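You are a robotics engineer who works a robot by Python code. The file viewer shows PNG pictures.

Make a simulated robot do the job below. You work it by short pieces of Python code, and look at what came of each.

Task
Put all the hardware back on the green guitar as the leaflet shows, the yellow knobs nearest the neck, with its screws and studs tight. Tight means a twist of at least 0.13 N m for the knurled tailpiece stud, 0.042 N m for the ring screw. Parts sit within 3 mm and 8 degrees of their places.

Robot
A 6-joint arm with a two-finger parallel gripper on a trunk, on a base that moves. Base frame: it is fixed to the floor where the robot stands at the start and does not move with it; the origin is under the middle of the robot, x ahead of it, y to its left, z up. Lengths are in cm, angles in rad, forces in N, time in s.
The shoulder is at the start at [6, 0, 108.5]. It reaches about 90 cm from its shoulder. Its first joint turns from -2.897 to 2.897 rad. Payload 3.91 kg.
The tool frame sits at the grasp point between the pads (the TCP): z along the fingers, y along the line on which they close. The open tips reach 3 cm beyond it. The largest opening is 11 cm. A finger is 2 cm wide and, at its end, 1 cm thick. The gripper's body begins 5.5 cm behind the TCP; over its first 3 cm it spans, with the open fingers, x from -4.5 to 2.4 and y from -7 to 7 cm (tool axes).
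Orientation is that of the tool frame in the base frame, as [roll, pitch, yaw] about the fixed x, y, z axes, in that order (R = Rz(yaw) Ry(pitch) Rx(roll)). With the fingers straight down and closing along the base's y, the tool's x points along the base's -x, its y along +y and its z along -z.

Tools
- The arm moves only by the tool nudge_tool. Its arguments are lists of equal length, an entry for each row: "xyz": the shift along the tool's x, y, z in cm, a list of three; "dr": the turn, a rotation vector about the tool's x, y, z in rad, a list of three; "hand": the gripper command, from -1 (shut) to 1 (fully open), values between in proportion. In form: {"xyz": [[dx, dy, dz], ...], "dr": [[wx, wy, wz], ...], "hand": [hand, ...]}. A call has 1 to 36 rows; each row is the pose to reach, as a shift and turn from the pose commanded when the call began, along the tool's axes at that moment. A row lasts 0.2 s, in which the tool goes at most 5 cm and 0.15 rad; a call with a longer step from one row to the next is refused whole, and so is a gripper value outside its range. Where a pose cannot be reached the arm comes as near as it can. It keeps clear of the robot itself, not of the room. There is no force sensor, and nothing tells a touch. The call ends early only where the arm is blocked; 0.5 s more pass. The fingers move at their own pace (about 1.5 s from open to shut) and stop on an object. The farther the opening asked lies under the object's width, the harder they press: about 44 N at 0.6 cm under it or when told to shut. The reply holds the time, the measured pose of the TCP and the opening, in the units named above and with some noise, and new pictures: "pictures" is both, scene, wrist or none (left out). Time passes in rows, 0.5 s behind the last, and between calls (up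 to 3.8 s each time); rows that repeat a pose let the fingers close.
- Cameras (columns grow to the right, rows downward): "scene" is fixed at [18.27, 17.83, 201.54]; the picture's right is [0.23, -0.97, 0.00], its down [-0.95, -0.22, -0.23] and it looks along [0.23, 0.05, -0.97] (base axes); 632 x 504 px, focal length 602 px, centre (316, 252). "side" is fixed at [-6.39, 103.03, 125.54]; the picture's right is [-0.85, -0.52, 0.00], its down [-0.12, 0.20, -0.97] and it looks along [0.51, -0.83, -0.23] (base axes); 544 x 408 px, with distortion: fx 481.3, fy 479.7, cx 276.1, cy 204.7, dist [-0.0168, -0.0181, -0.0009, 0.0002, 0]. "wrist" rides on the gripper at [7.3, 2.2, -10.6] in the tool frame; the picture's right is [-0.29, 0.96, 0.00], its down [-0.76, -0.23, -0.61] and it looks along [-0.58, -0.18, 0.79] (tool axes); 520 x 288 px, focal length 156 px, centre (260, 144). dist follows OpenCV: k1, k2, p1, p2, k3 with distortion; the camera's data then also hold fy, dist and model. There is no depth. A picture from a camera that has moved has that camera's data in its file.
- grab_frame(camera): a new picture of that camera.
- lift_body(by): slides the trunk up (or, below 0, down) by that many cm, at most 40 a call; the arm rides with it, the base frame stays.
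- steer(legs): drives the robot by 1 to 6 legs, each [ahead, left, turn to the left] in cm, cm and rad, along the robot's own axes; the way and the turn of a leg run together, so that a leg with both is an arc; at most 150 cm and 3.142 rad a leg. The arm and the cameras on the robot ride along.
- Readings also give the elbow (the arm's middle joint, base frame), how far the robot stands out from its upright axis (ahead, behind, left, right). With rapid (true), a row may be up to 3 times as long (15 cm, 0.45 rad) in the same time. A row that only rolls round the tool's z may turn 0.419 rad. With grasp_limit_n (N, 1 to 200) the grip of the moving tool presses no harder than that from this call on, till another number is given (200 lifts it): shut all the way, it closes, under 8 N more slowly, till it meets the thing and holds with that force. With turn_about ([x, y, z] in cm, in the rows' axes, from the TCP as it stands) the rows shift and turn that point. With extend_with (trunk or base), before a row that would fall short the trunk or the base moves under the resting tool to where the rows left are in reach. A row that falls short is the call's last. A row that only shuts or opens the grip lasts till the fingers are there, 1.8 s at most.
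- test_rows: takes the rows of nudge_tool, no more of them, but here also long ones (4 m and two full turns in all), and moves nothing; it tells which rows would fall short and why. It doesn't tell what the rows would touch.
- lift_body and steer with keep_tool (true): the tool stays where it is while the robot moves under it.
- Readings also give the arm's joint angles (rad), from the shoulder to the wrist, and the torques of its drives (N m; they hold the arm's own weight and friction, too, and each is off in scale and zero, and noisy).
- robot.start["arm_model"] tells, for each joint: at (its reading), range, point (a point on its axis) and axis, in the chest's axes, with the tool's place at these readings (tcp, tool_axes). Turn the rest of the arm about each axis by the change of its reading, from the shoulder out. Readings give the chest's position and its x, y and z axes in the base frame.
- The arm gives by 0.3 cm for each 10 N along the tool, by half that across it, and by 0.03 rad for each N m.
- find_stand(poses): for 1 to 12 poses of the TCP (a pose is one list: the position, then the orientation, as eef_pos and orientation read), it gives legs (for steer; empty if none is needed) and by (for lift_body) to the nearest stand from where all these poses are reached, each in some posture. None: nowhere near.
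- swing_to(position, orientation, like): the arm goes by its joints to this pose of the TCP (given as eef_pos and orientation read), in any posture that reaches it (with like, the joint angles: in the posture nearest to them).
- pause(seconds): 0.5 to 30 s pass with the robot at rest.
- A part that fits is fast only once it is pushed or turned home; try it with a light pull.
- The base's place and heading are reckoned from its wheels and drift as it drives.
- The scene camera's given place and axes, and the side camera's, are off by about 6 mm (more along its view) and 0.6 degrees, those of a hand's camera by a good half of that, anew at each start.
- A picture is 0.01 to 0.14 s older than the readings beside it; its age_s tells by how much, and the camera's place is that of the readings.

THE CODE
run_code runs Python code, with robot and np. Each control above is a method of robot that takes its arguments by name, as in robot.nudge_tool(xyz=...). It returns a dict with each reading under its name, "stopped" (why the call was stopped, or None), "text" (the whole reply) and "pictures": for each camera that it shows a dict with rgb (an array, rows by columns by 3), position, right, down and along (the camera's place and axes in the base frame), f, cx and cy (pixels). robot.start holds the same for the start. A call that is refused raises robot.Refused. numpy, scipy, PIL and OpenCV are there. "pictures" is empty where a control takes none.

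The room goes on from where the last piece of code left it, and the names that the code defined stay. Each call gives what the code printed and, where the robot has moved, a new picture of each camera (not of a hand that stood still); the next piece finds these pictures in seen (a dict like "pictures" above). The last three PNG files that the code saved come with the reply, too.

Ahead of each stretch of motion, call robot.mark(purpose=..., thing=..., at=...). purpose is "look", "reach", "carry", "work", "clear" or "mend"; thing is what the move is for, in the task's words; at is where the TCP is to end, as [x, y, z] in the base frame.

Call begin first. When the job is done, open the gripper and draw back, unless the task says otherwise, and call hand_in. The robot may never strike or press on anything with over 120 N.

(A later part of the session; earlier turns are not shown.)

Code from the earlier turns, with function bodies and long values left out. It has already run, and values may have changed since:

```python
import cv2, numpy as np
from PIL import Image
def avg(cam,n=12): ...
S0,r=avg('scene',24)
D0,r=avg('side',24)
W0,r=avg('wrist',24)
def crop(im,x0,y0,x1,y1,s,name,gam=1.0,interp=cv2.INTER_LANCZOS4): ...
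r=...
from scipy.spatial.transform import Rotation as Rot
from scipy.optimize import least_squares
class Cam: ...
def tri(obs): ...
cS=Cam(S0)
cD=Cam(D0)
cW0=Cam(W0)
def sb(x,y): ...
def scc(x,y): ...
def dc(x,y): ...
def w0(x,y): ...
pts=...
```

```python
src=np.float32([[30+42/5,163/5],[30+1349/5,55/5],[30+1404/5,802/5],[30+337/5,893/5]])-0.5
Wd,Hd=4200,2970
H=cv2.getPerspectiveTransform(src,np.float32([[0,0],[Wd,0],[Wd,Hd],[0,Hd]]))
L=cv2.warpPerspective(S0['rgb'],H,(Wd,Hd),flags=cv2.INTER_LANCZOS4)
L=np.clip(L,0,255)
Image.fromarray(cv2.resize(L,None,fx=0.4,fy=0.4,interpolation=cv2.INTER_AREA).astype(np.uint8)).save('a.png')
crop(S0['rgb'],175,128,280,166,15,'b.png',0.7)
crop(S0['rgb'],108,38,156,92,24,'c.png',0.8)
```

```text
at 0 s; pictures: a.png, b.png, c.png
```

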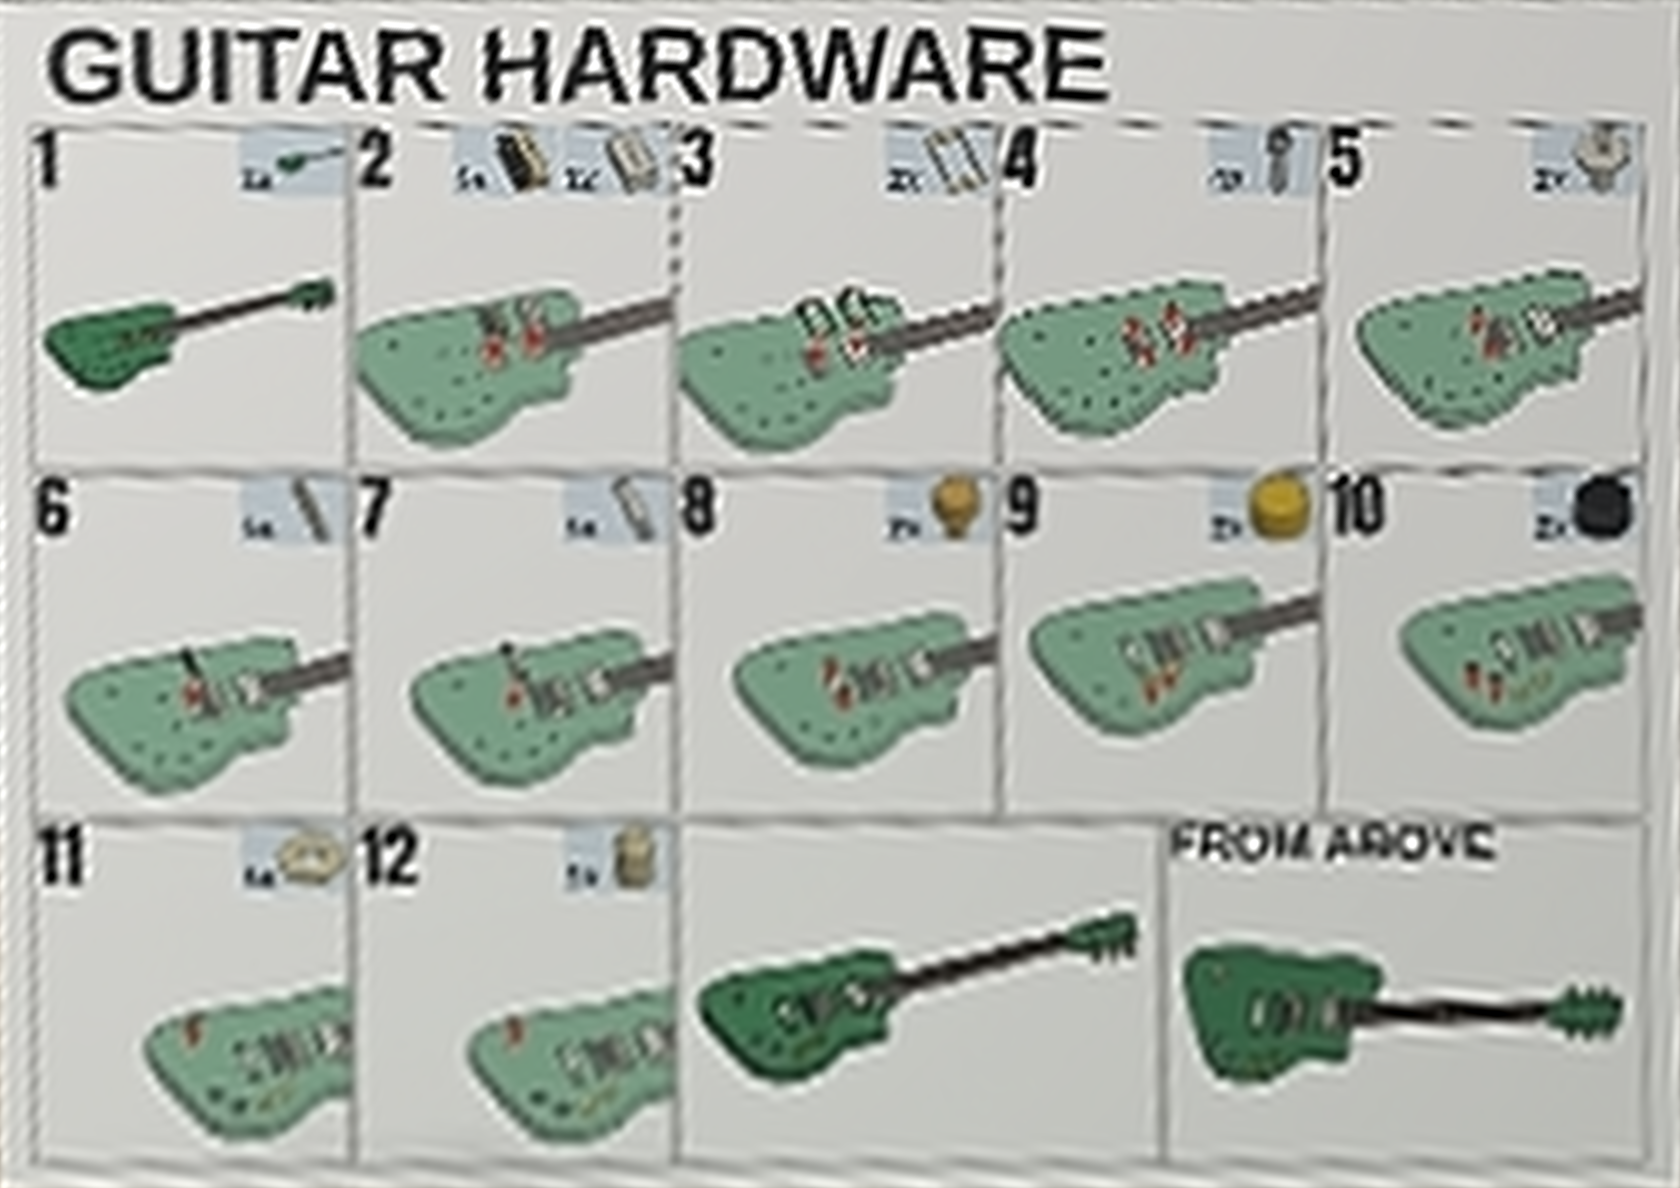

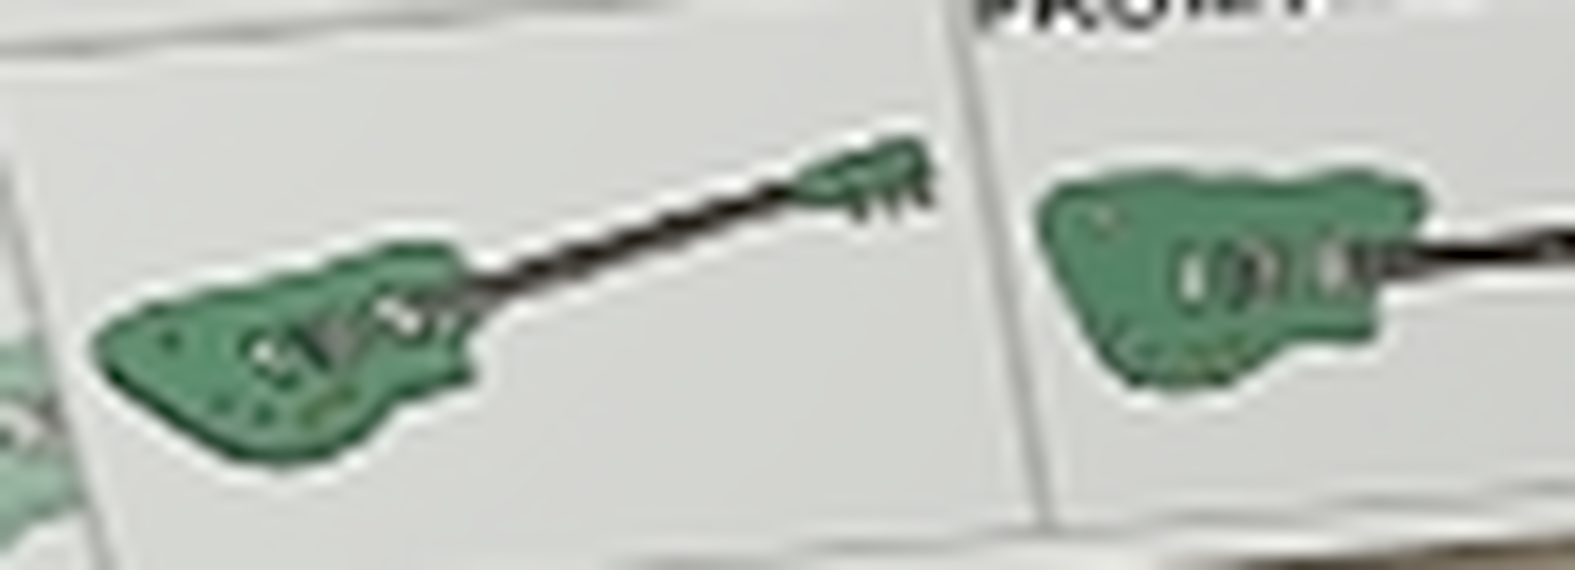

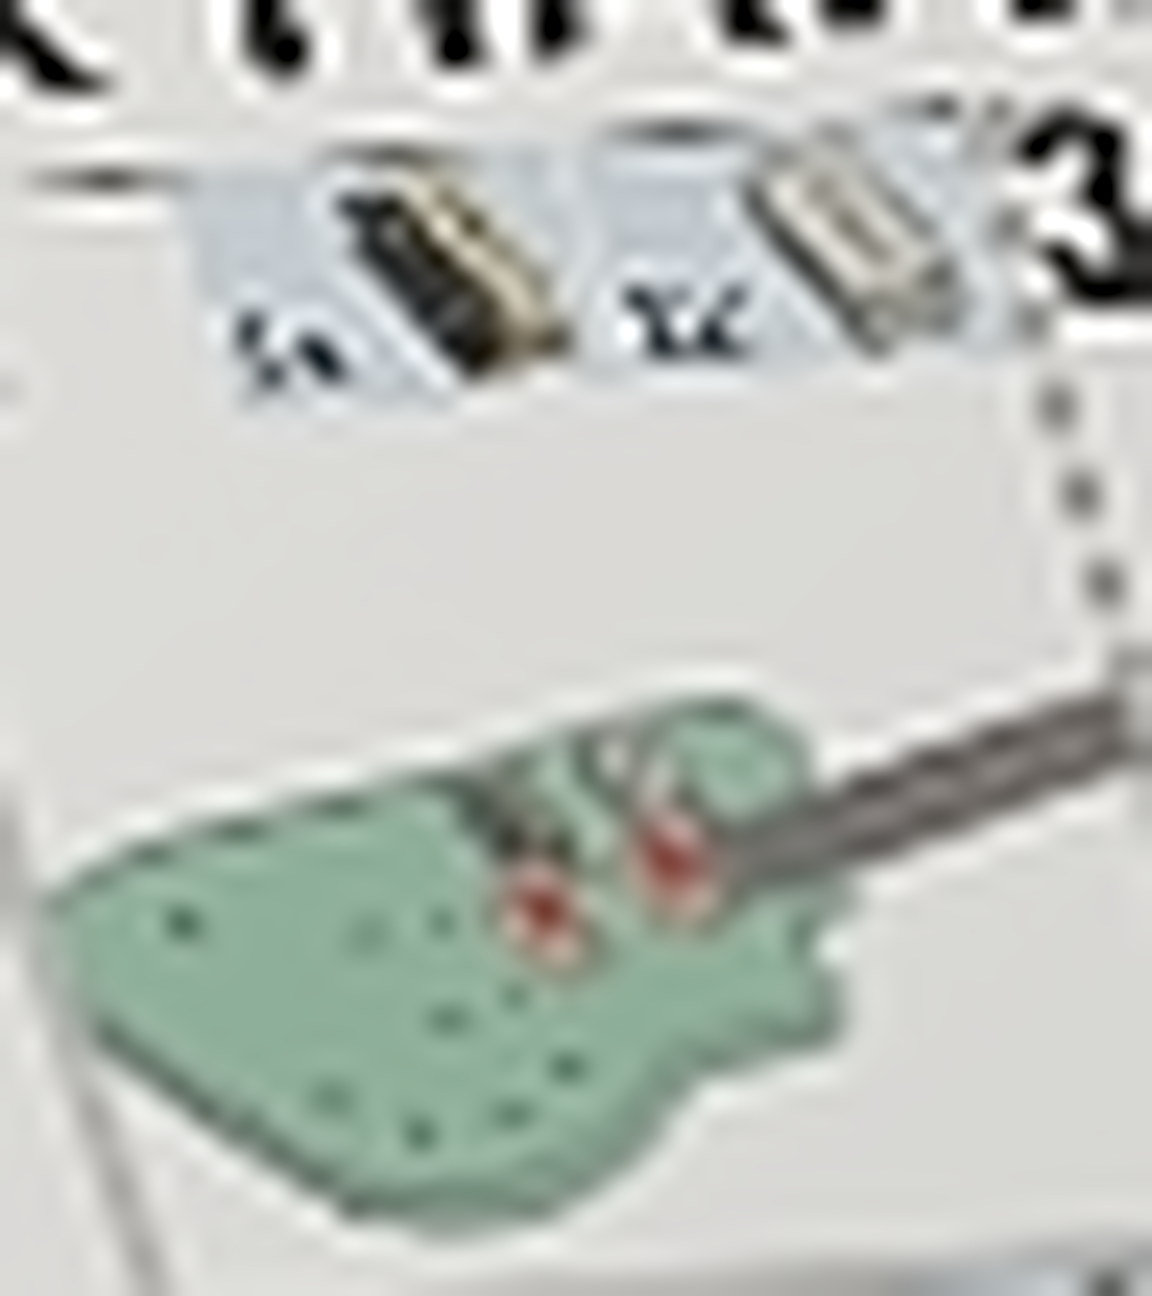

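```python
TH=np.radians(18.0)
Uv=np.array([np.sin(TH),-np.cos(TH),0]);Vv=np.array([np.cos(TH),np.sin(TH),0]);Zv=np.array([0,0,1.])
GM=np.stack([Uv,Vv,Zv],1)
def g2b(g): return np.asarray(g,float)@GM.T
def b2g(b): return np.asarray(b,float)@GM
def sample(img,uv,interp=cv2.INTER_CUBIC):
    return cv2.remap(img.astype(np.float32),(uv[...,0]-0.5).astype(np.float32),(uv[...,1]-0.5).astype(np.float32),interp,borderMode=cv2.BORDER_CONSTANT)
def ortho(img,cam,u0,u1,v0,v1,z,s):
    us=u0+(np.arange(int(round((u1-u0)*s)))+.5)/s; vs=v1-(np.arange(int(round((v1-v0)*s)))+.5)/s
    Ug,Vg=np.meshgrid(us,vs); X=g2b(np.stack([Ug,Vg,np.full_like(Ug,z)],-1))
    o=sample(img,cam.proj(X)); o[((X-cam.C)@cam.R[:,2])<0.5]=0
    return o,Ug,Vg
def oview(img,cam,u0,u1,v0,v1,z,s,gam=0.8,step=1,marks=(),grid=True,gain=1):
    o,_,_=ortho(img,cam,u0,u1,v0,v1,z,s)
    o=np.ascontiguousarray((255*(np.clip(o*gain,0,255)/255)**gam).astype(np.uint8))
    for u in np.arange(np.ceil(u0/step)*step,u1,step):
        x=int((u-u0)*s); cv2.line(o,(x,0),(x,8),(255,0,0),1); cv2.putText(o,'%g'%round(u,2),(x+2,20),0,0.4,(255,0,0),1)
        if grid:
            for v in np.arange(np.ceil(v0/step)*step,v1,step): cv2.circle(o,(x,int((v1-v)*s)),1,(255,0,0),-1)
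    for v in np.arange(np.ceil(v0/step)*step,v1,step):
        y=int((v1-v)*s); cv2.line(o,(0,y),(8,y),(255,0,0),1); cv2.putText(o,'%g'%round(v,2),(10,y+4),0,0.4,(255,0,0),1)
    for m in marks:
        c=(int((m[0]-u0)*s*16-8),int((v1-m[1])*s*16-8))
        if len(m)>2: cv2.circle(o,c,int(m[2]*s*16),(255,0,255),1,cv2.LINE_AA,4)
        cv2.circle(o,c,24,(255,0,255),-1,cv2.LINE_AA,4)
    return o
def save(o,n): Image.fromarray(np.clip(o,0,255).astype(np.uint8)).save(n)
save(oview(S0['rgb'],cS,-55,-15,28,62,91.4,36,step=2),'a.png')
save(oview(S0['rgb'],cS,-4,36,32,66,89.5,36,step=2),'b.png')
for k,o in pts.items(): print(k,b2g(tri(o[:2])[0]),tri(o[:2])[1])
# fingertips in the side picture
R0=np.diag([-1.,1,-1]);p0=np.array([29.8,-17.95,119.66])
for sy in(1,-1):
  for sx in (1,-1):
    X=p0+R0@[sx,sy*5.5,3]; Xo=p0+R0@[sx,sy*6.5,3]
    print(sy,sx,(cD.proj(X)-[370,0])*9,(cD.proj(Xo)-[370,0])*9,cW0.proj(X)*3,cW0.proj(Xo)*3)
```

```text
bh_far [-27.9712  51.9792  91.3708] [[0.0, 0.1], [-0.1, -0.0]]
bh_near [-27.9841  44.5007  91.3799] [[0.2, 0.9], [-0.9, -0.2]]
th_far [-32.5982  52.3905  91.5658] [[-0.0, -0.0], [0.0, 0.0]]
th_near [-32.563   44.1333  91.5425] [[0.2, 0.9], [-1.1, -0.3]]
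sh_nf [-15.6599  52.4467  91.6327] [[0.1, 0.4], [-0.4, -0.1]]
sh_nn [-15.6105  43.9017  91.5713] [[0.3, 1.3], [-1.2, -0.3]]
sh_bf [-23.6265  52.5634  91.4305] [[0.0, 0.2], [-0.2, -0.0]]
sh_bn [-23.6108  43.908   91.4727] [[0.2, 1.1], [-1.2, -0.3]]
y1 [ 1.5657 39.0399 89.6132] [[0.3, 1.8], [-1.5, -0.3]]
y2 [11.6832 37.5679 89.8494] [[0.3, 2.0], [-1.6, -0.3]]
wash [23.0463 39.1117 89.2907] [[0.4, 1.9], [-1.4, -0.2]]
m1 [-0.9005 41.6059 88.2272] [[0.3, 1.4], [-1.2, -0.2]]
m2 [31.9607 41.6942 88.4643] [[0.3, 1.3], [-0.9, -0.2]]
sdtop [  2.1262  60.5974 101.1552] [[0.2, 0.5], [-0.4, -0.1]]
stud2 [29.8931 33.333  89.985 ] [[0.4, 2.4], [-1.6, -0.2]]
1 1 [ 282.3329 1139.8407] [ 270.8792 1142.2843] [944.6181 291.6151] [979.3503 282.0019]
1 -1 [ 209.4508 1136.8047] [ 197.5691 1139.2068] [949.888  349.6899] [981.977  341.5055]
-1 1 [ 398.2119 1115.1254] [ 407.9062 1113.0584] [613.0949 383.3744] [586.899  390.6249]
-1 -1 [ 329.7466 1112.4928] [ 339.8176 1110.4581] [640.4062 428.6237] [615.7032 434.9242]
at 0 s; pictures: a.png, b.png
```

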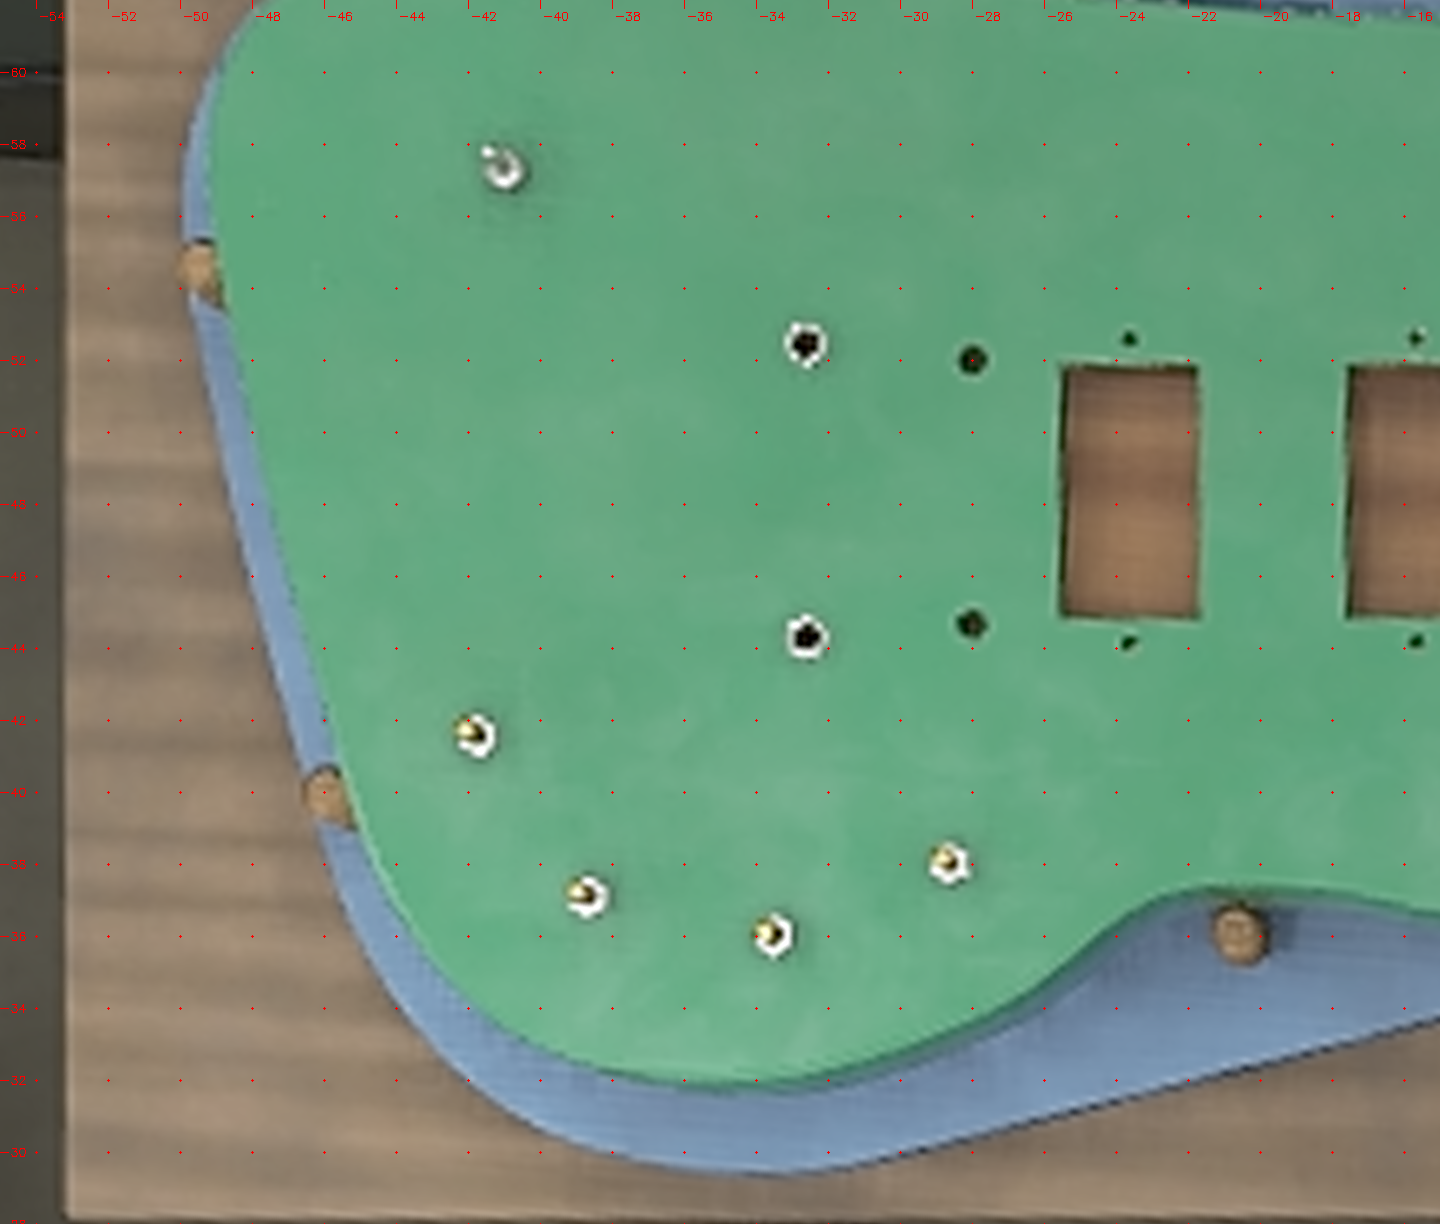

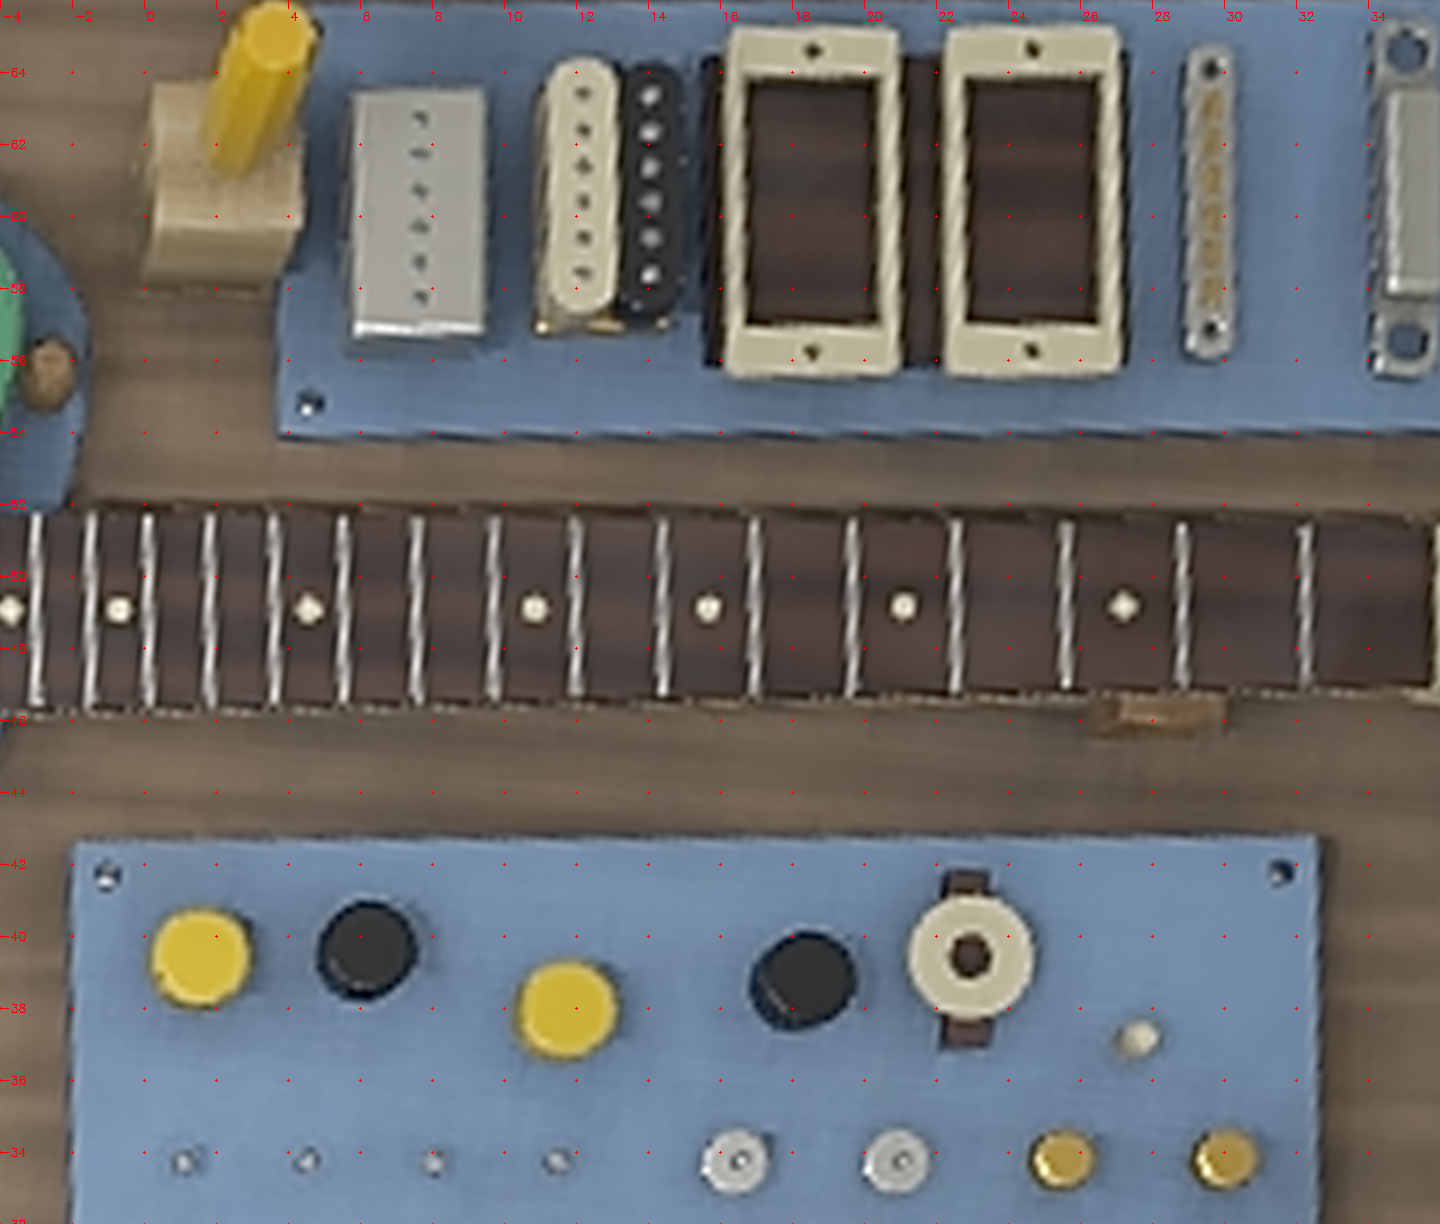

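```python
import pickle
def Rtool(al):
    a=np.radians(al); x=np.cos(a)*Uv+np.sin(a)*Vv; z=-Zv
    return np.stack([x,np.cross(z,x),z],1)
def rpy2R(o): return Rot.from_euler('xyz',o).as_matrix()
def alpha_of(R,near):
    x=b2g(R[:,0]); a=np.degrees(np.arctan2(x[1],x[0])); return a+360*np.round((near-a)/360)
ST=dict(P=np.array([29.8,-17.9,119.65]),R=Rtool(252.),al=252.,w=11.0,tilt=np.zeros(2))
LOG=[];SHOTS=[]
def w2h(w): return float(np.clip(w/11*2-1,-1,1))
def Rfull(al,tilt):  # tilt: rotation vector about (u,v) in rad
    return Rot.from_rotvec(g2b([tilt[0],tilt[1],0])).as_matrix()@Rtool(al)
def cur(): return np.r_[b2g(ST['P']),ST['al'],ST['w'],ST['tilt']]
def plan(wps,smooth=3):
    # wp: dict with any of p(u,v,z), z, dz, al, w, tilt, step(cm/row), astep(deg/row), n(min rows)
    q=cur(); out=[q.copy()]
    for wp in wps:
        t=q.copy()
        if 'p' in wp: t[:3]=wp['p']
        if 'uv' in wp: t[:2]=wp['uv']
        if 'z' in wp: t[2]=wp['z']
        if 'd' in wp: t[:3]+=wp['d']
        if 'al' in wp: t[3]=wp['al']
        if 'w' in wp: t[4]=wp['w']
        if 'tilt' in wp: t[5:7]=wp['tilt']
        ang=np.hypot(t[3]-q[3],np.degrees(np.linalg.norm(t[5:]-q[5:])))
        n=int(max(wp.get('n',1),np.ceil(np.linalg.norm(t[:3]-q[:3])/wp.get('step',4.5)-1e-9),np.ceil(ang/wp.get('astep',8.4)-1e-9)))
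        for i in range(1,n+1): out.append(q+(t-q)*i/n)
        q=t
    out=np.array(out)
    if smooth>1:
        pad=np.r_[np.repeat(out[:1],smooth-1,0),out,np.repeat(out[-1:],smooth-1,0)]
        out=np.array([pad[i:i+smooth].mean(0) for i in range(len(pad)-smooth+1)])
    return out[1:]
def rows_of(Q):
    xyz=[];dr=[];hand=[]
    for q in Q:
        xyz.append((ST['R'].T@(g2b(q[:3])-ST['P'])).tolist())
        dr.append(Rot.from_matrix(ST['R'].T@Rfull(q[3],q[5:7])).as_rotvec().tolist()); hand.append(w2h(q[4]))
    return dict(xyz=xyz,dr=dr,hand=hand)
def report(r,quiet=False):
    R=rpy2R(r['orientation']); g=b2g(r['eef_pos']); e=g-b2g(ST['P'])
    er=b2g(Rot.from_matrix(R@ST['R'].T).as_rotvec())
    LOG.append(dict(cmd=cur(),P=ST['P'].copy(),R=ST['R'].copy(),g=g,e=e,er=er,r={k:v for k,v in r.items() if k!='pictures'}))
    if not quiet: print('t%.1f g'%r['t'],g.round(2),'err',e.round(2),'rot',(er*1000).round(0),'al %.1f w %.2f'%(ST['al'],r['grip_width']),'tq',r['joint torques'],'ch %.2f'%r['chest position'][2],'STOP: '+str(r['stopped']) if r['stopped'] else '')
def run(Q,quiet=False,**kw):
    i=0
    while i<len(Q):
        n=min(36,len(Q)-i)
        while abs(Q[i+n-1][3]-ST['al'])>175 and n>1 and not kw.get('_long'): n-=1
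        k={a:b for a,b in kw.items() if not a.startswith('_')}
        r=robot.nudge_tool(**rows_of(Q[i:i+n]),**k)
        q=Q[i+n-1]; ST.update(P=g2b(q[:3]),R=Rfull(q[3],q[5:7]),al=q[3],w=q[4],tilt=q[5:7].copy())
        i+=n; ST['r']=r
        report(r,quiet and not r['stopped'])
        if r['stopped']: print(r['text']); raise RuntimeError('stopped')
    return r
def go(*wps,smooth=2,quiet=False,**kw): return run(plan(wps,smooth),quiet,**kw)
def mark(purpose,thing,g): robot.mark(purpose=purpose,thing=thing,at=[round(float(x),1) for x in g2b(g)])
def shot(name,n=4,others=()):
    p,_=avg('wrist',n); s=dict(name=name,img=p['rgb'],cam=Cam(p),log=LOG[-1] if LOG else None,raw={k:v for k,v in p.items() if k!='rgb'})
    for o in others: s[o]=avg(o,n)[0]['rgb']
    SHOTS.append(s); return s
SHOTS.append(dict(name='start',img=W0['rgb'],cam=cW0,log=dict(r={k:v for k,v in robot.start.items() if k!='pictures'},cmd=cur(),P=ST['P'].copy(),R=ST['R'].copy()),side=D0['rgb'],scene=S0['rgb']))
Q=plan([dict(p=(17,37,108),al=226,w=10)],2)
print(Q.round(2)); print(robot.test_rows(**rows_of(plan([dict(p=(7.6,59.5,108),al=180,w=9),dict(z=91)],1)))['text'])
mark('reach','chrome pickup',(7.6,59.5,107.5))
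r=run(Q); print(r['text'])
s=shot('a1',6,('side','scene'))
crop(s['img'],0,0,520,288,3,'a.png',0.7)
```

```text
[[ 25.31  24.23 118.49 249.4   10.9    0.     0.  ]
 [ 23.46  27.07 116.16 244.2   10.7    0.     0.  ]
 [ 21.62  29.91 113.82 239.    10.5    0.     0.  ]
 [ 19.77  32.74 111.5  233.8   10.3    0.     0.  ]
 [ 17.92  35.58 109.16 228.6   10.1    0.     0.  ]
 [ 17.    37.   108.   226.    10.     0.     0.  ]]
every row is in reach
t1.7 g [ 16.87  37.08 108.1 ] err [-0.13  0.08  0.1 ] rot [-3.  2.  0.] al 226.0 w 10.00 tq [0.42, -9.51, -0.44, -5.93, 0.14, 0.05, -0.03] ch 108.44 
t: 1.7
eef_pos: [40.48, -4.59, 108.1]
orientation: [-3.141, -0.003, 2.688]
grip_width: 10.0
joint angles: [0.138, 0.223, 0.0, 1.756, 0.0, 1.166, 0.318]
joint torques: [0.42, -9.51, -0.44, -5.93, 0.14, 0.05, -0.03]
elbow: [11.11, -0.99, 144.76]
joints allow a turn about the tool's z of: [2.618, -3.316]
trunk travel left (down, up): [-52.5, 6.5]
robot x, y, heading: [0.2, 0.02, 0.003]
stands out: [45.2, 29.6, 29.6, 29.6]
chest position: [0.0, 0.05, 108.44]
chest axes: [[1.0, 0.0, -0.0003], [0.0, 1.0, -0.0004], [0.0003, 0.0004, 1.0]]
at 2 s; pictures: scene, wrist, side, a.png
```

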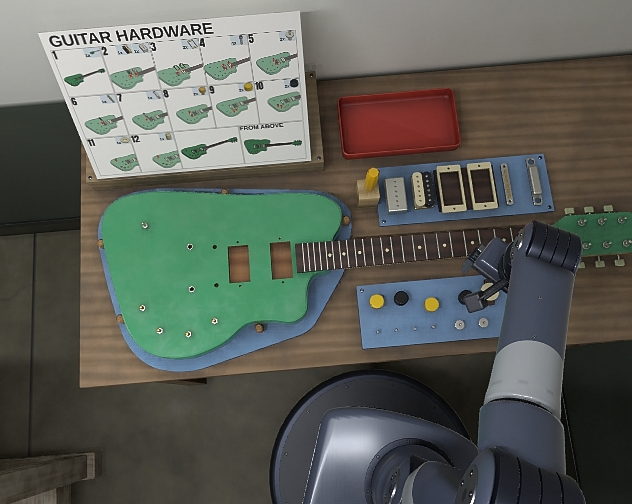

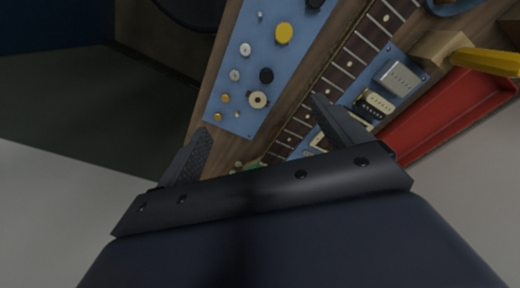

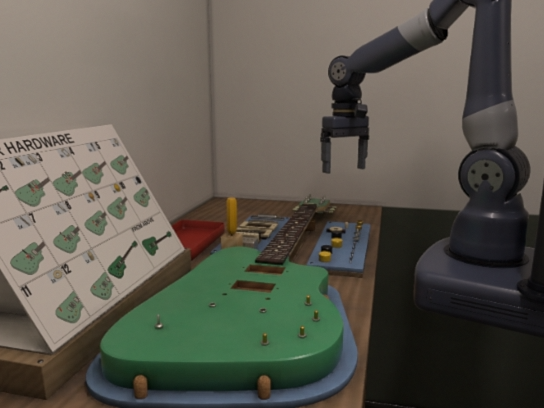

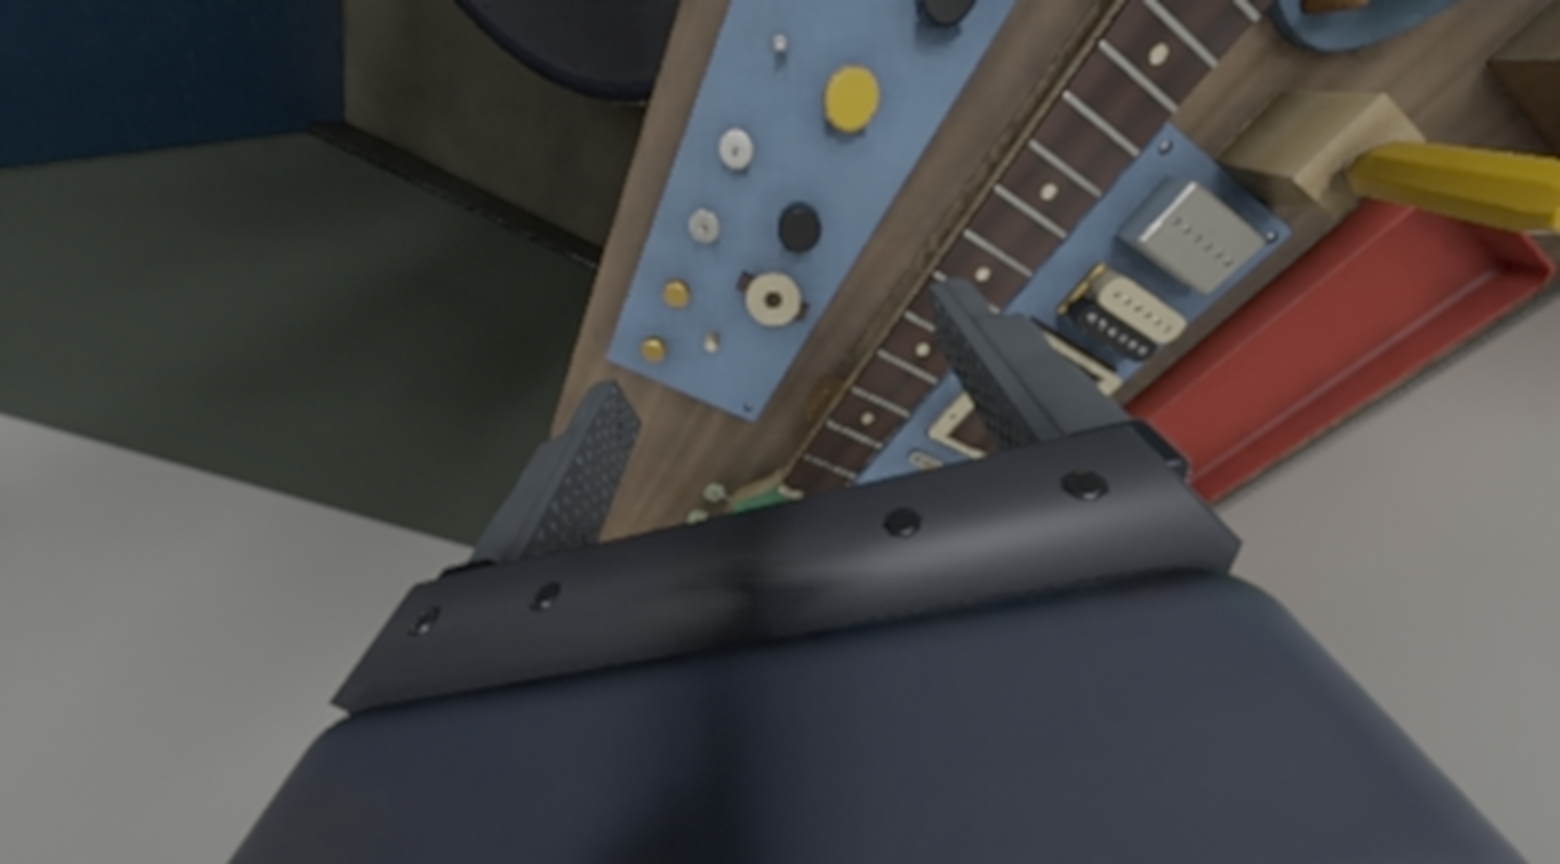

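```python
go(dict(p=(11,49,106.5),al=200,w=9.5)); s=shot('a2',6,('side','scene'))
crop(s['img'],0,0,520,200,3,'a.png',0.7)
go(dict(p=(8.5,59.0,105.5),al=180,w=9.0)); s=shot('a3',6,('side','scene'))
crop(s['img'],0,0,520,200,3,'b.png',0.7)
for s in SHOTS:
    r=s['log']['r'];R=rpy2R(r['orientation']);c=s['cam']
    print(s['name'],R.T@(c.C-r['eef_pos']),(R.T@c.R).T.ravel(), s['log']['R'].T@(c.C-s['log']['P']))
```

```text
t3.8 g [ 10.96  48.88 106.54] err [-0.04 -0.12  0.04] rot [-5. -3. -4.] al 200.0 w 9.51 tq [1.34, -14.17, -0.35, -6.01, 0.1, -0.02, -0.03] ch 108.48 
t5.3 g [  8.65  59.07 105.51] err [0.15 0.07 0.01] rot [-2. -1. -3.] al 180.0 w 9.01 tq [0.7, -18.28, -0.43, -6.64, 0.04, 0.08, 0.04] ch 108.48 
start [  7.4093   2.2774 -10.6362] [-0.2893  0.9572 -0.0023 -0.7598 -0.2311 -0.6077 -0.5822 -0.174   0.7942] [  7.35   2.25 -10.62]
a1 [  7.0984   2.1892 -10.5701] [-0.2905  0.9569  0.0025 -0.7594 -0.229  -0.609  -0.5822 -0.1788  0.7932] [  7.0965   2.3403 -10.69  ]
a2 [  7.1742   2.2444 -10.4999] [-0.2865  0.9581  0.0002 -0.7603 -0.2273 -0.6085 -0.5829 -0.1745  0.7936] [  7.2497   2.2365 -10.52  ]
a3 [  7.2655   2.313  -10.601 ] [-0.2908  0.9568  0.0006 -0.7608 -0.2309 -0.6065 -0.5801 -0.1769  0.7951] [  7.1226   2.4205 -10.6   ]
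at 5 s; pictures: scene, wrist, side, a.png, b.png
```

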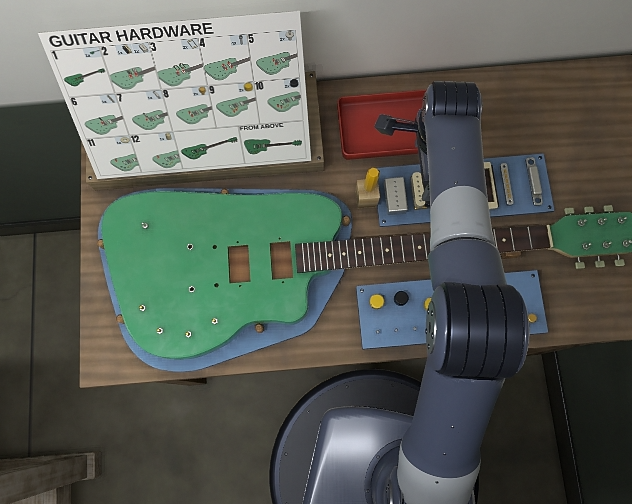

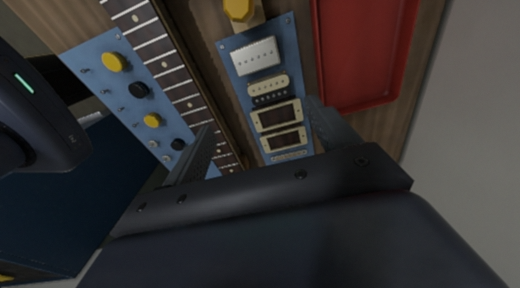

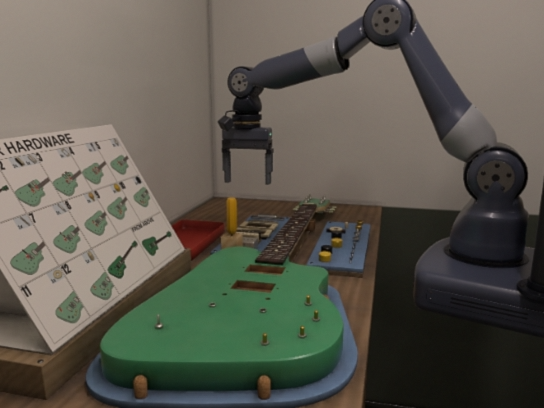

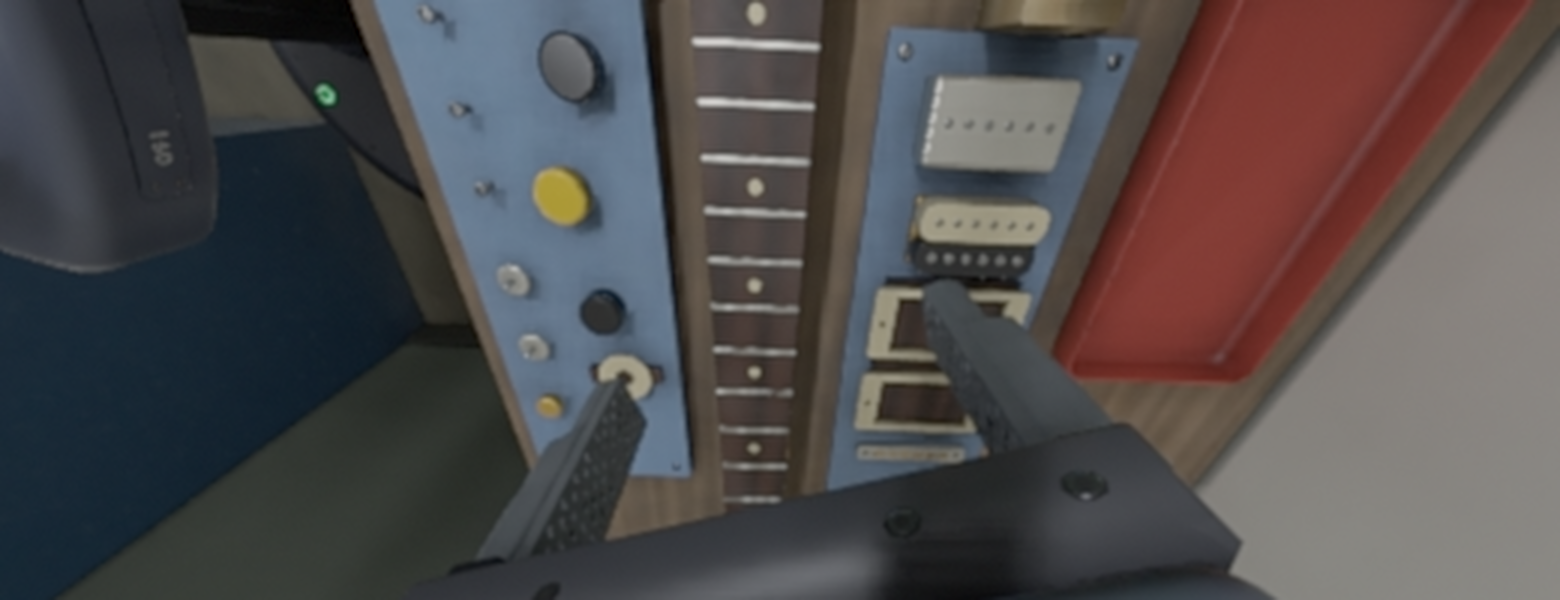

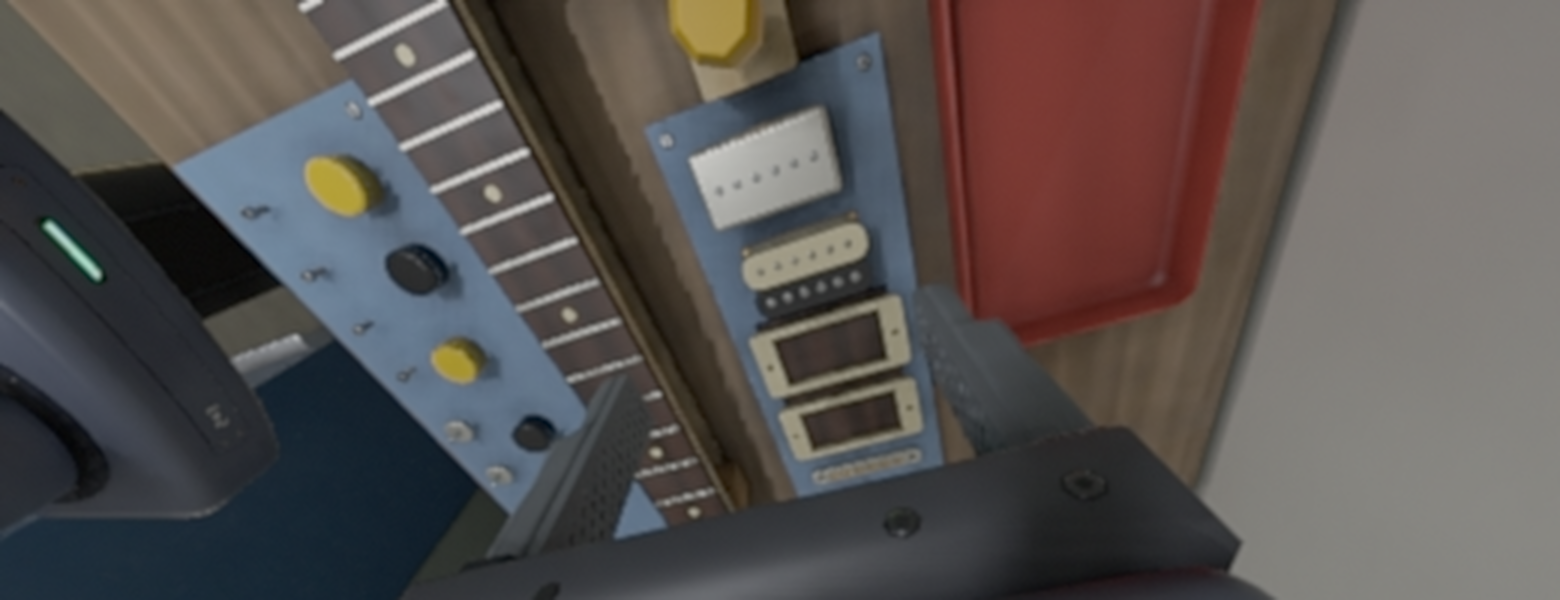

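```python
# nominal mount from reported camera data
Ms=[];ts=[]
for s in SHOTS:
    r=s['log']['r'];R=rpy2R(r['orientation']);c=s['cam']; Ms.append(R.T@c.R); ts.append(R.T@(c.C-r['eef_pos']))
t_nom=np.array([7.3,2.2,-10.6])
az=np.arctan2(2.2,7.3); al_=-t_nom/np.linalg.norm(t_nom)
print(Rot.from_matrix(Ms).mean().as_matrix().T, al_, np.mean(ts,0))
M_nom=Rot.from_matrix(Ms).mean().as_matrix()
OBS={}  # (view,landmark)->(uv,sigma)
def add(view,d,conv,sig=0.5):
    for k,xy in d.items(): OBS[(view,k)]=(conv(*xy),sig)
add('S',dict(bh_f=(649,385),bh_n=(657,576),th_f=(525,384),th_n=(533,595),sh_nf=(973,343),sh_nn=(990,561),sh_bf=(763,360),sh_bn=(775,580),d0=(1224,426),d1=(1294,419),d2=(1373,412)),scc)
add('S',dict(d3=(282,660),d4=(477,644),d5=(627,631),d6=(794,616),d7=(984,600),y1=(221,968),y2=(550,985),wash=(899,909),m1=(131,904),m2=(1157,814),stud1=(1009,1081),stud2=(1153,1068),bm1=(263,489),sdtop=(200,193)),sb)
add('D',dict(bh_f=(277,914),bh_n=(623,950),th_f=(180,995),th_n=(584,1040),sh_nf=(429,699),sh_nn=(779,732),sh_bf=(317,831),sh_bn=(701,867),y1=(1082,592),y2=(1177,480),wash=(1168,391),m1=(973,661),m2=(1120,339),d0=(691,562),d1=(715,532),d2=(738,497),d3=(777,438),d4=(822,378),d5=(851,341),bm2=(200,570),sdtop=(335,145)),dc)
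add(0,dict(sh_nf=(1508,167),sh_nn=(1531,43),y1=(1190,153),y2=(1047,220),wash=(926,310),m1=(1218,158),m2=(853,373),stud2=(829,305),stud1=(872,276),d0=(1360,199),d1=(1316,221),d2=(1269,245),d3=(1196,283),d4=(1116,324)),w0)
add(1,dict(y2=(851,98),wash=(773,300),m2=(747,407),stud2=(653,350),stud1=(676,294),d3=(1158,54),d4=(1048,191),d5=(983,273),d6=(922,350),d7=(867,418),bm1=(1164,146),bm2=(1271,237)),w0)
add(2,dict(d3=(756,13),d4=(755,187),d5=(754,285),d6=(754,372),d7=(753,448),y2=(560,196),wash=(625,377),bm1=(905,50),bm2=(1114,62),m2=(676,466),stud1=(548,406)),w0)
add(3,dict(d2=(405,55),d3=(492,193),d4=(569,315),d6=(656,453),d7=(694,512),y1=(337,185),y2=(455,360),m1=(352,109),bm1=(667,140),bm2=(864,62)),w0)
cS0=Cam(S0);cD0=Cam(D0)
def tool_prior(s):
    r=s['log']['r'];R1=rpy2R(r['orientation']);P1=np.array(r['eef_pos'])
    c=s['cam'];R2=c.R@M_nom.T;P2=c.C-R2@t_nom
    return (P1+P2)/2,Rot.from_matrix([R1,R2]).mean().as_matrix()
CAL=dict(S=np.zeros(6),D=np.zeros(6),M=np.zeros(6),K=np.zeros(4),T={},L={})
def pert(c,x): return c.copy(C=c.C+x[:3],R=Rot.from_rotvec(x[3:6]).as_matrix()@c.R)
def toolcam(cal=None):
    cal=cal or CAL; K=cal['K']
    return Cam(C=t_nom+cal['M'][:3],R=Rot.from_rotvec(cal['M'][3:]).as_matrix()@M_nom,f=156.5+K[0],fy=156.5+K[0],cx=260+K[1],cy=144+K[2],dist=np.array([K[3],0,0,0,0]))
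def wcam(P,R,cal=None,tc=None):
    c=tc or toolcam(cal); return c.copy(C=P+R@c.C,R=R@c.R)
def toolpose(i,cal=None):
    cal=cal or CAL; s=SHOTS[i]
    if 'prior' not in s: s['prior']=tool_prior(s)
    P,R=s['prior']; x=cal['T'].get(i,np.zeros(6))
    return P+x[:3],Rot.from_rotvec(x[3:]).as_matrix()@R
def getcam(v,cal=None,tc=None):
    cal=cal or CAL
    if v=='S': return pert(cS0,cal['S'])
    if v=='D': return pert(cD0,cal['D'])
    return wcam(*toolpose(v,cal),cal,tc)
def getimg(v): return S0['rgb'] if v=='S' else D0['rgb'] if v=='D' else SHOTS[v]['img']
ZG={'guitar':['bh_f','bh_n','sh_nf','sh_nn','sh_bf','sh_bn'],'dots':['d%d'%i for i in range(8)]}
EXTRA=[]  # extra residual functions of cal
from scipy.sparse import lil_matrix
def BA(verbose=True,sp=0.05,sr=0.0015):
    views=sorted({v for v,k in OBS if not isinstance(v,str)}); names=sorted({k for v,k in OBS})
    for k in names:
        if k not in CAL['L']:
            o=[(getcam(v),OBS[(v,kk)][0]) for v,kk in OBS if kk==k]
            CAL['L'][k]=b2g(tri(o)[0]) if len(o)>1 else b2g(o[0][0].onz(o[0][1],90.))
    L0=np.array([CAL['L'][k] for k in names])
    x0=np.r_[CAL['S'],CAL['D'],CAL['M'],CAL['K'],np.ravel([CAL['T'].get(v,np.zeros(6)) for v in views]),L0.ravel()]
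    nv=len(views); idx={k:i for i,k in enumerate(names)}
    by={}
    for (v,k),(uv,sg) in OBS.items(): by.setdefault(v,[]).append((idx[k],uv,sg))
    by={v:(np.array([a[0] for a in l]),np.array([a[1] for a in l]),np.array([a[2] for a in l])) for v,l in by.items()}
    def unpack(x):
        L=x[22+6*nv:].reshape(-1,3)
        return dict(S=x[:6],D=x[6:12],M=x[12:18],K=x[18:22],T={v:x[22+6*i:28+6*i] for i,v in enumerate(views)},L={k:L[i] for i,k in enumerate(names)}),L
    def rob(e):
        n=np.linalg.norm(e,axis=1,keepdims=True)+1e-9
        return e/n*np.sqrt(4*np.log1p(n*n/4))
    def res(x):
        cal,L=unpack(x);X=g2b(L);o=[];tc=toolcam(cal)
        for v,(ii,uv,sg) in by.items(): o.append(rob((getcam(v,cal,tc).proj(X[ii])-uv)/sg[:,None]).ravel())
        o+=[cal['S']/np.r_[[.7]*3,[.01]*3],cal['D']/np.r_[[.7]*3,[.01]*3],cal['M']/np.r_[[.35]*3,[.006]*3],cal['K']/KSIG]
        for v in views: o.append(cal['T'][v]/np.r_[[sp]*3,[sr]*3])
        for g,l in ZG.items():
            z=L[[idx[k] for k in l if k in idx],2]
            if len(z): o.append((z-z.mean())/0.01)
        o.append((L-L0).ravel()/20)
        for f in EXTRA: o.append(np.ravel(f(cal)))
        return np.concatenate(o)
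    sol=least_squares(res,x0,x_scale='jac',max_nfev=40)
    cal,L=unpack(sol.x)
    for k in 'SDMK': CAL[k]=cal[k].copy()
    CAL['T'].update(cal['T']);CAL['L'].update(cal['L'])
    cov=np.linalg.pinv(sol.jac.T@sol.jac); sd=np.sqrt(np.diag(cov)); CAL['sd'],_=unpack(sd)
    if verbose:
        print('cost',sol.cost,len(sol.fun))
        for k in 'SDMK': print(k,CAL[k],'+-',CAL['sd'][k])
        for v,(ii,uv,sg) in by.items():
            e=getcam(v).proj(g2b(L[ii]))-uv; n=np.linalg.norm(e,axis=1)
            if isinstance(v,str) or v>=views[-1]-verbose*5: print(v,len(ii),'rms %.2f'%np.sqrt((n**2).mean()),[(names[i],round(a,1)) for i,a,s_ in zip(ii,n,sg) if a>3*s_], CAL['T'].get(v,''))
KSIG=np.array([0.3,0.4,0.4,0.001])
BA()
for k,v in CAL['L'].items(): print(k,v.round(2),CAL['sd']['L'][k].round(2))
```

```text
[[-0.2893  0.9572  0.0002]
 [-0.7601 -0.2296 -0.6079]
 [-0.5819 -0.176   0.794 ]] [-0.5591 -0.1685  0.8118] [  7.2368   2.256  -10.5768]
cost 14.908313869449962 324
S [-0.6443  0.294   0.5416  0.0126  0.0062  0.0063] +- [0.5533 0.5321 0.4466 0.0045 0.005  0.0035]
D [-0.0949 -0.4037 -0.3297  0.0033  0.0012  0.0052] +- [0.4926 0.5335 0.4276 0.0033 0.0049 0.0036]
M [-0.3304  0.0862  0.06   -0.0037 -0.0035  0.0069] +- [0.183  0.16   0.2994 0.0026 0.0035 0.0034]
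K [ 0.0597 -0.0006 -0.1068  0.0003] +- [0.2905 0.354  0.3724 0.0009]
S 25 rms 0.16 [] 
D 21 rms 0.29 [] 
0 14 rms 0.22 [] [ 0.0277  0.0008  0.016   0.0004 -0.0008 -0.0009]
1 12 rms 0.19 [] [-0.0479  0.0122 -0.0177  0.0003  0.0009 -0.0005]
2 11 rms 0.14 [] [ 0.0312 -0.0097 -0.0002 -0.0001 -0.0005  0.0006]
3 10 rms 0.34 [] [-0.0071 -0.0029  0.0008 -0.      0.0003  0.0003]
bh_f [-30.2   51.23  91.9 ] [0.29 0.25 0.34]
bh_n [-30.19  43.87  91.9 ] [0.29 0.24 0.34]
bm1 [ 2.7  54.94 86.95] [0.17 0.15 0.38]
bm2 [ 2.64 65.5  87.04] [0.17 0.16 0.37]
d0 [-8.7  47.69 92.61] [0.21 0.19 0.34]
d1 [-6.07 47.71 92.61] [0.2  0.18 0.34]
d2 [-3.09 47.74 92.61] [0.19 0.17 0.34]
d3 [ 2.03 47.78 92.61] [0.17 0.15 0.34]
d4 [ 8.13 47.81 92.61] [0.15 0.14 0.34]
d5 [12.79 47.84 92.61] [0.14 0.14 0.34]
d6 [18.11 47.9  92.61] [0.13 0.13 0.34]
d7 [24.01 47.94 92.61] [0.13 0.12 0.34]
m1 [-3.06 41.22 88.34] [0.19 0.18 0.35]
m2 [29.83 41.5  88.3 ] [0.14 0.13 0.39]
sdtop [  0.07  60.17 100.98] [0.2  0.18 0.36]
sh_bf [-25.87  51.85  91.9 ] [0.27 0.23 0.34]
sh_bn [-25.81  43.33  91.9 ] [0.28 0.23 0.34]
sh_nf [-17.92  51.83  91.9 ] [0.24 0.21 0.34]
sh_nn [-17.81  43.36  91.9 ] [0.24 0.21 0.34]
stud1 [23.41 33.28 89.58] [0.15 0.15 0.39]
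stud2 [27.9  33.34 89.58] [0.18 0.15 0.46]
th_f [-34.83  51.58  92.18] [0.31 0.26 0.35]
th_n [-34.77  43.45  92.15] [0.31 0.26 0.34]
wash [20.91 38.96 89.24] [0.14 0.14 0.38]
y1 [-0.56 38.78 89.63] [0.19 0.17 0.35]
y2 [ 9.6  37.38 89.66] [0.16 0.15 0.36]
at 5 s; pictures: none, as the robot has not moved
```

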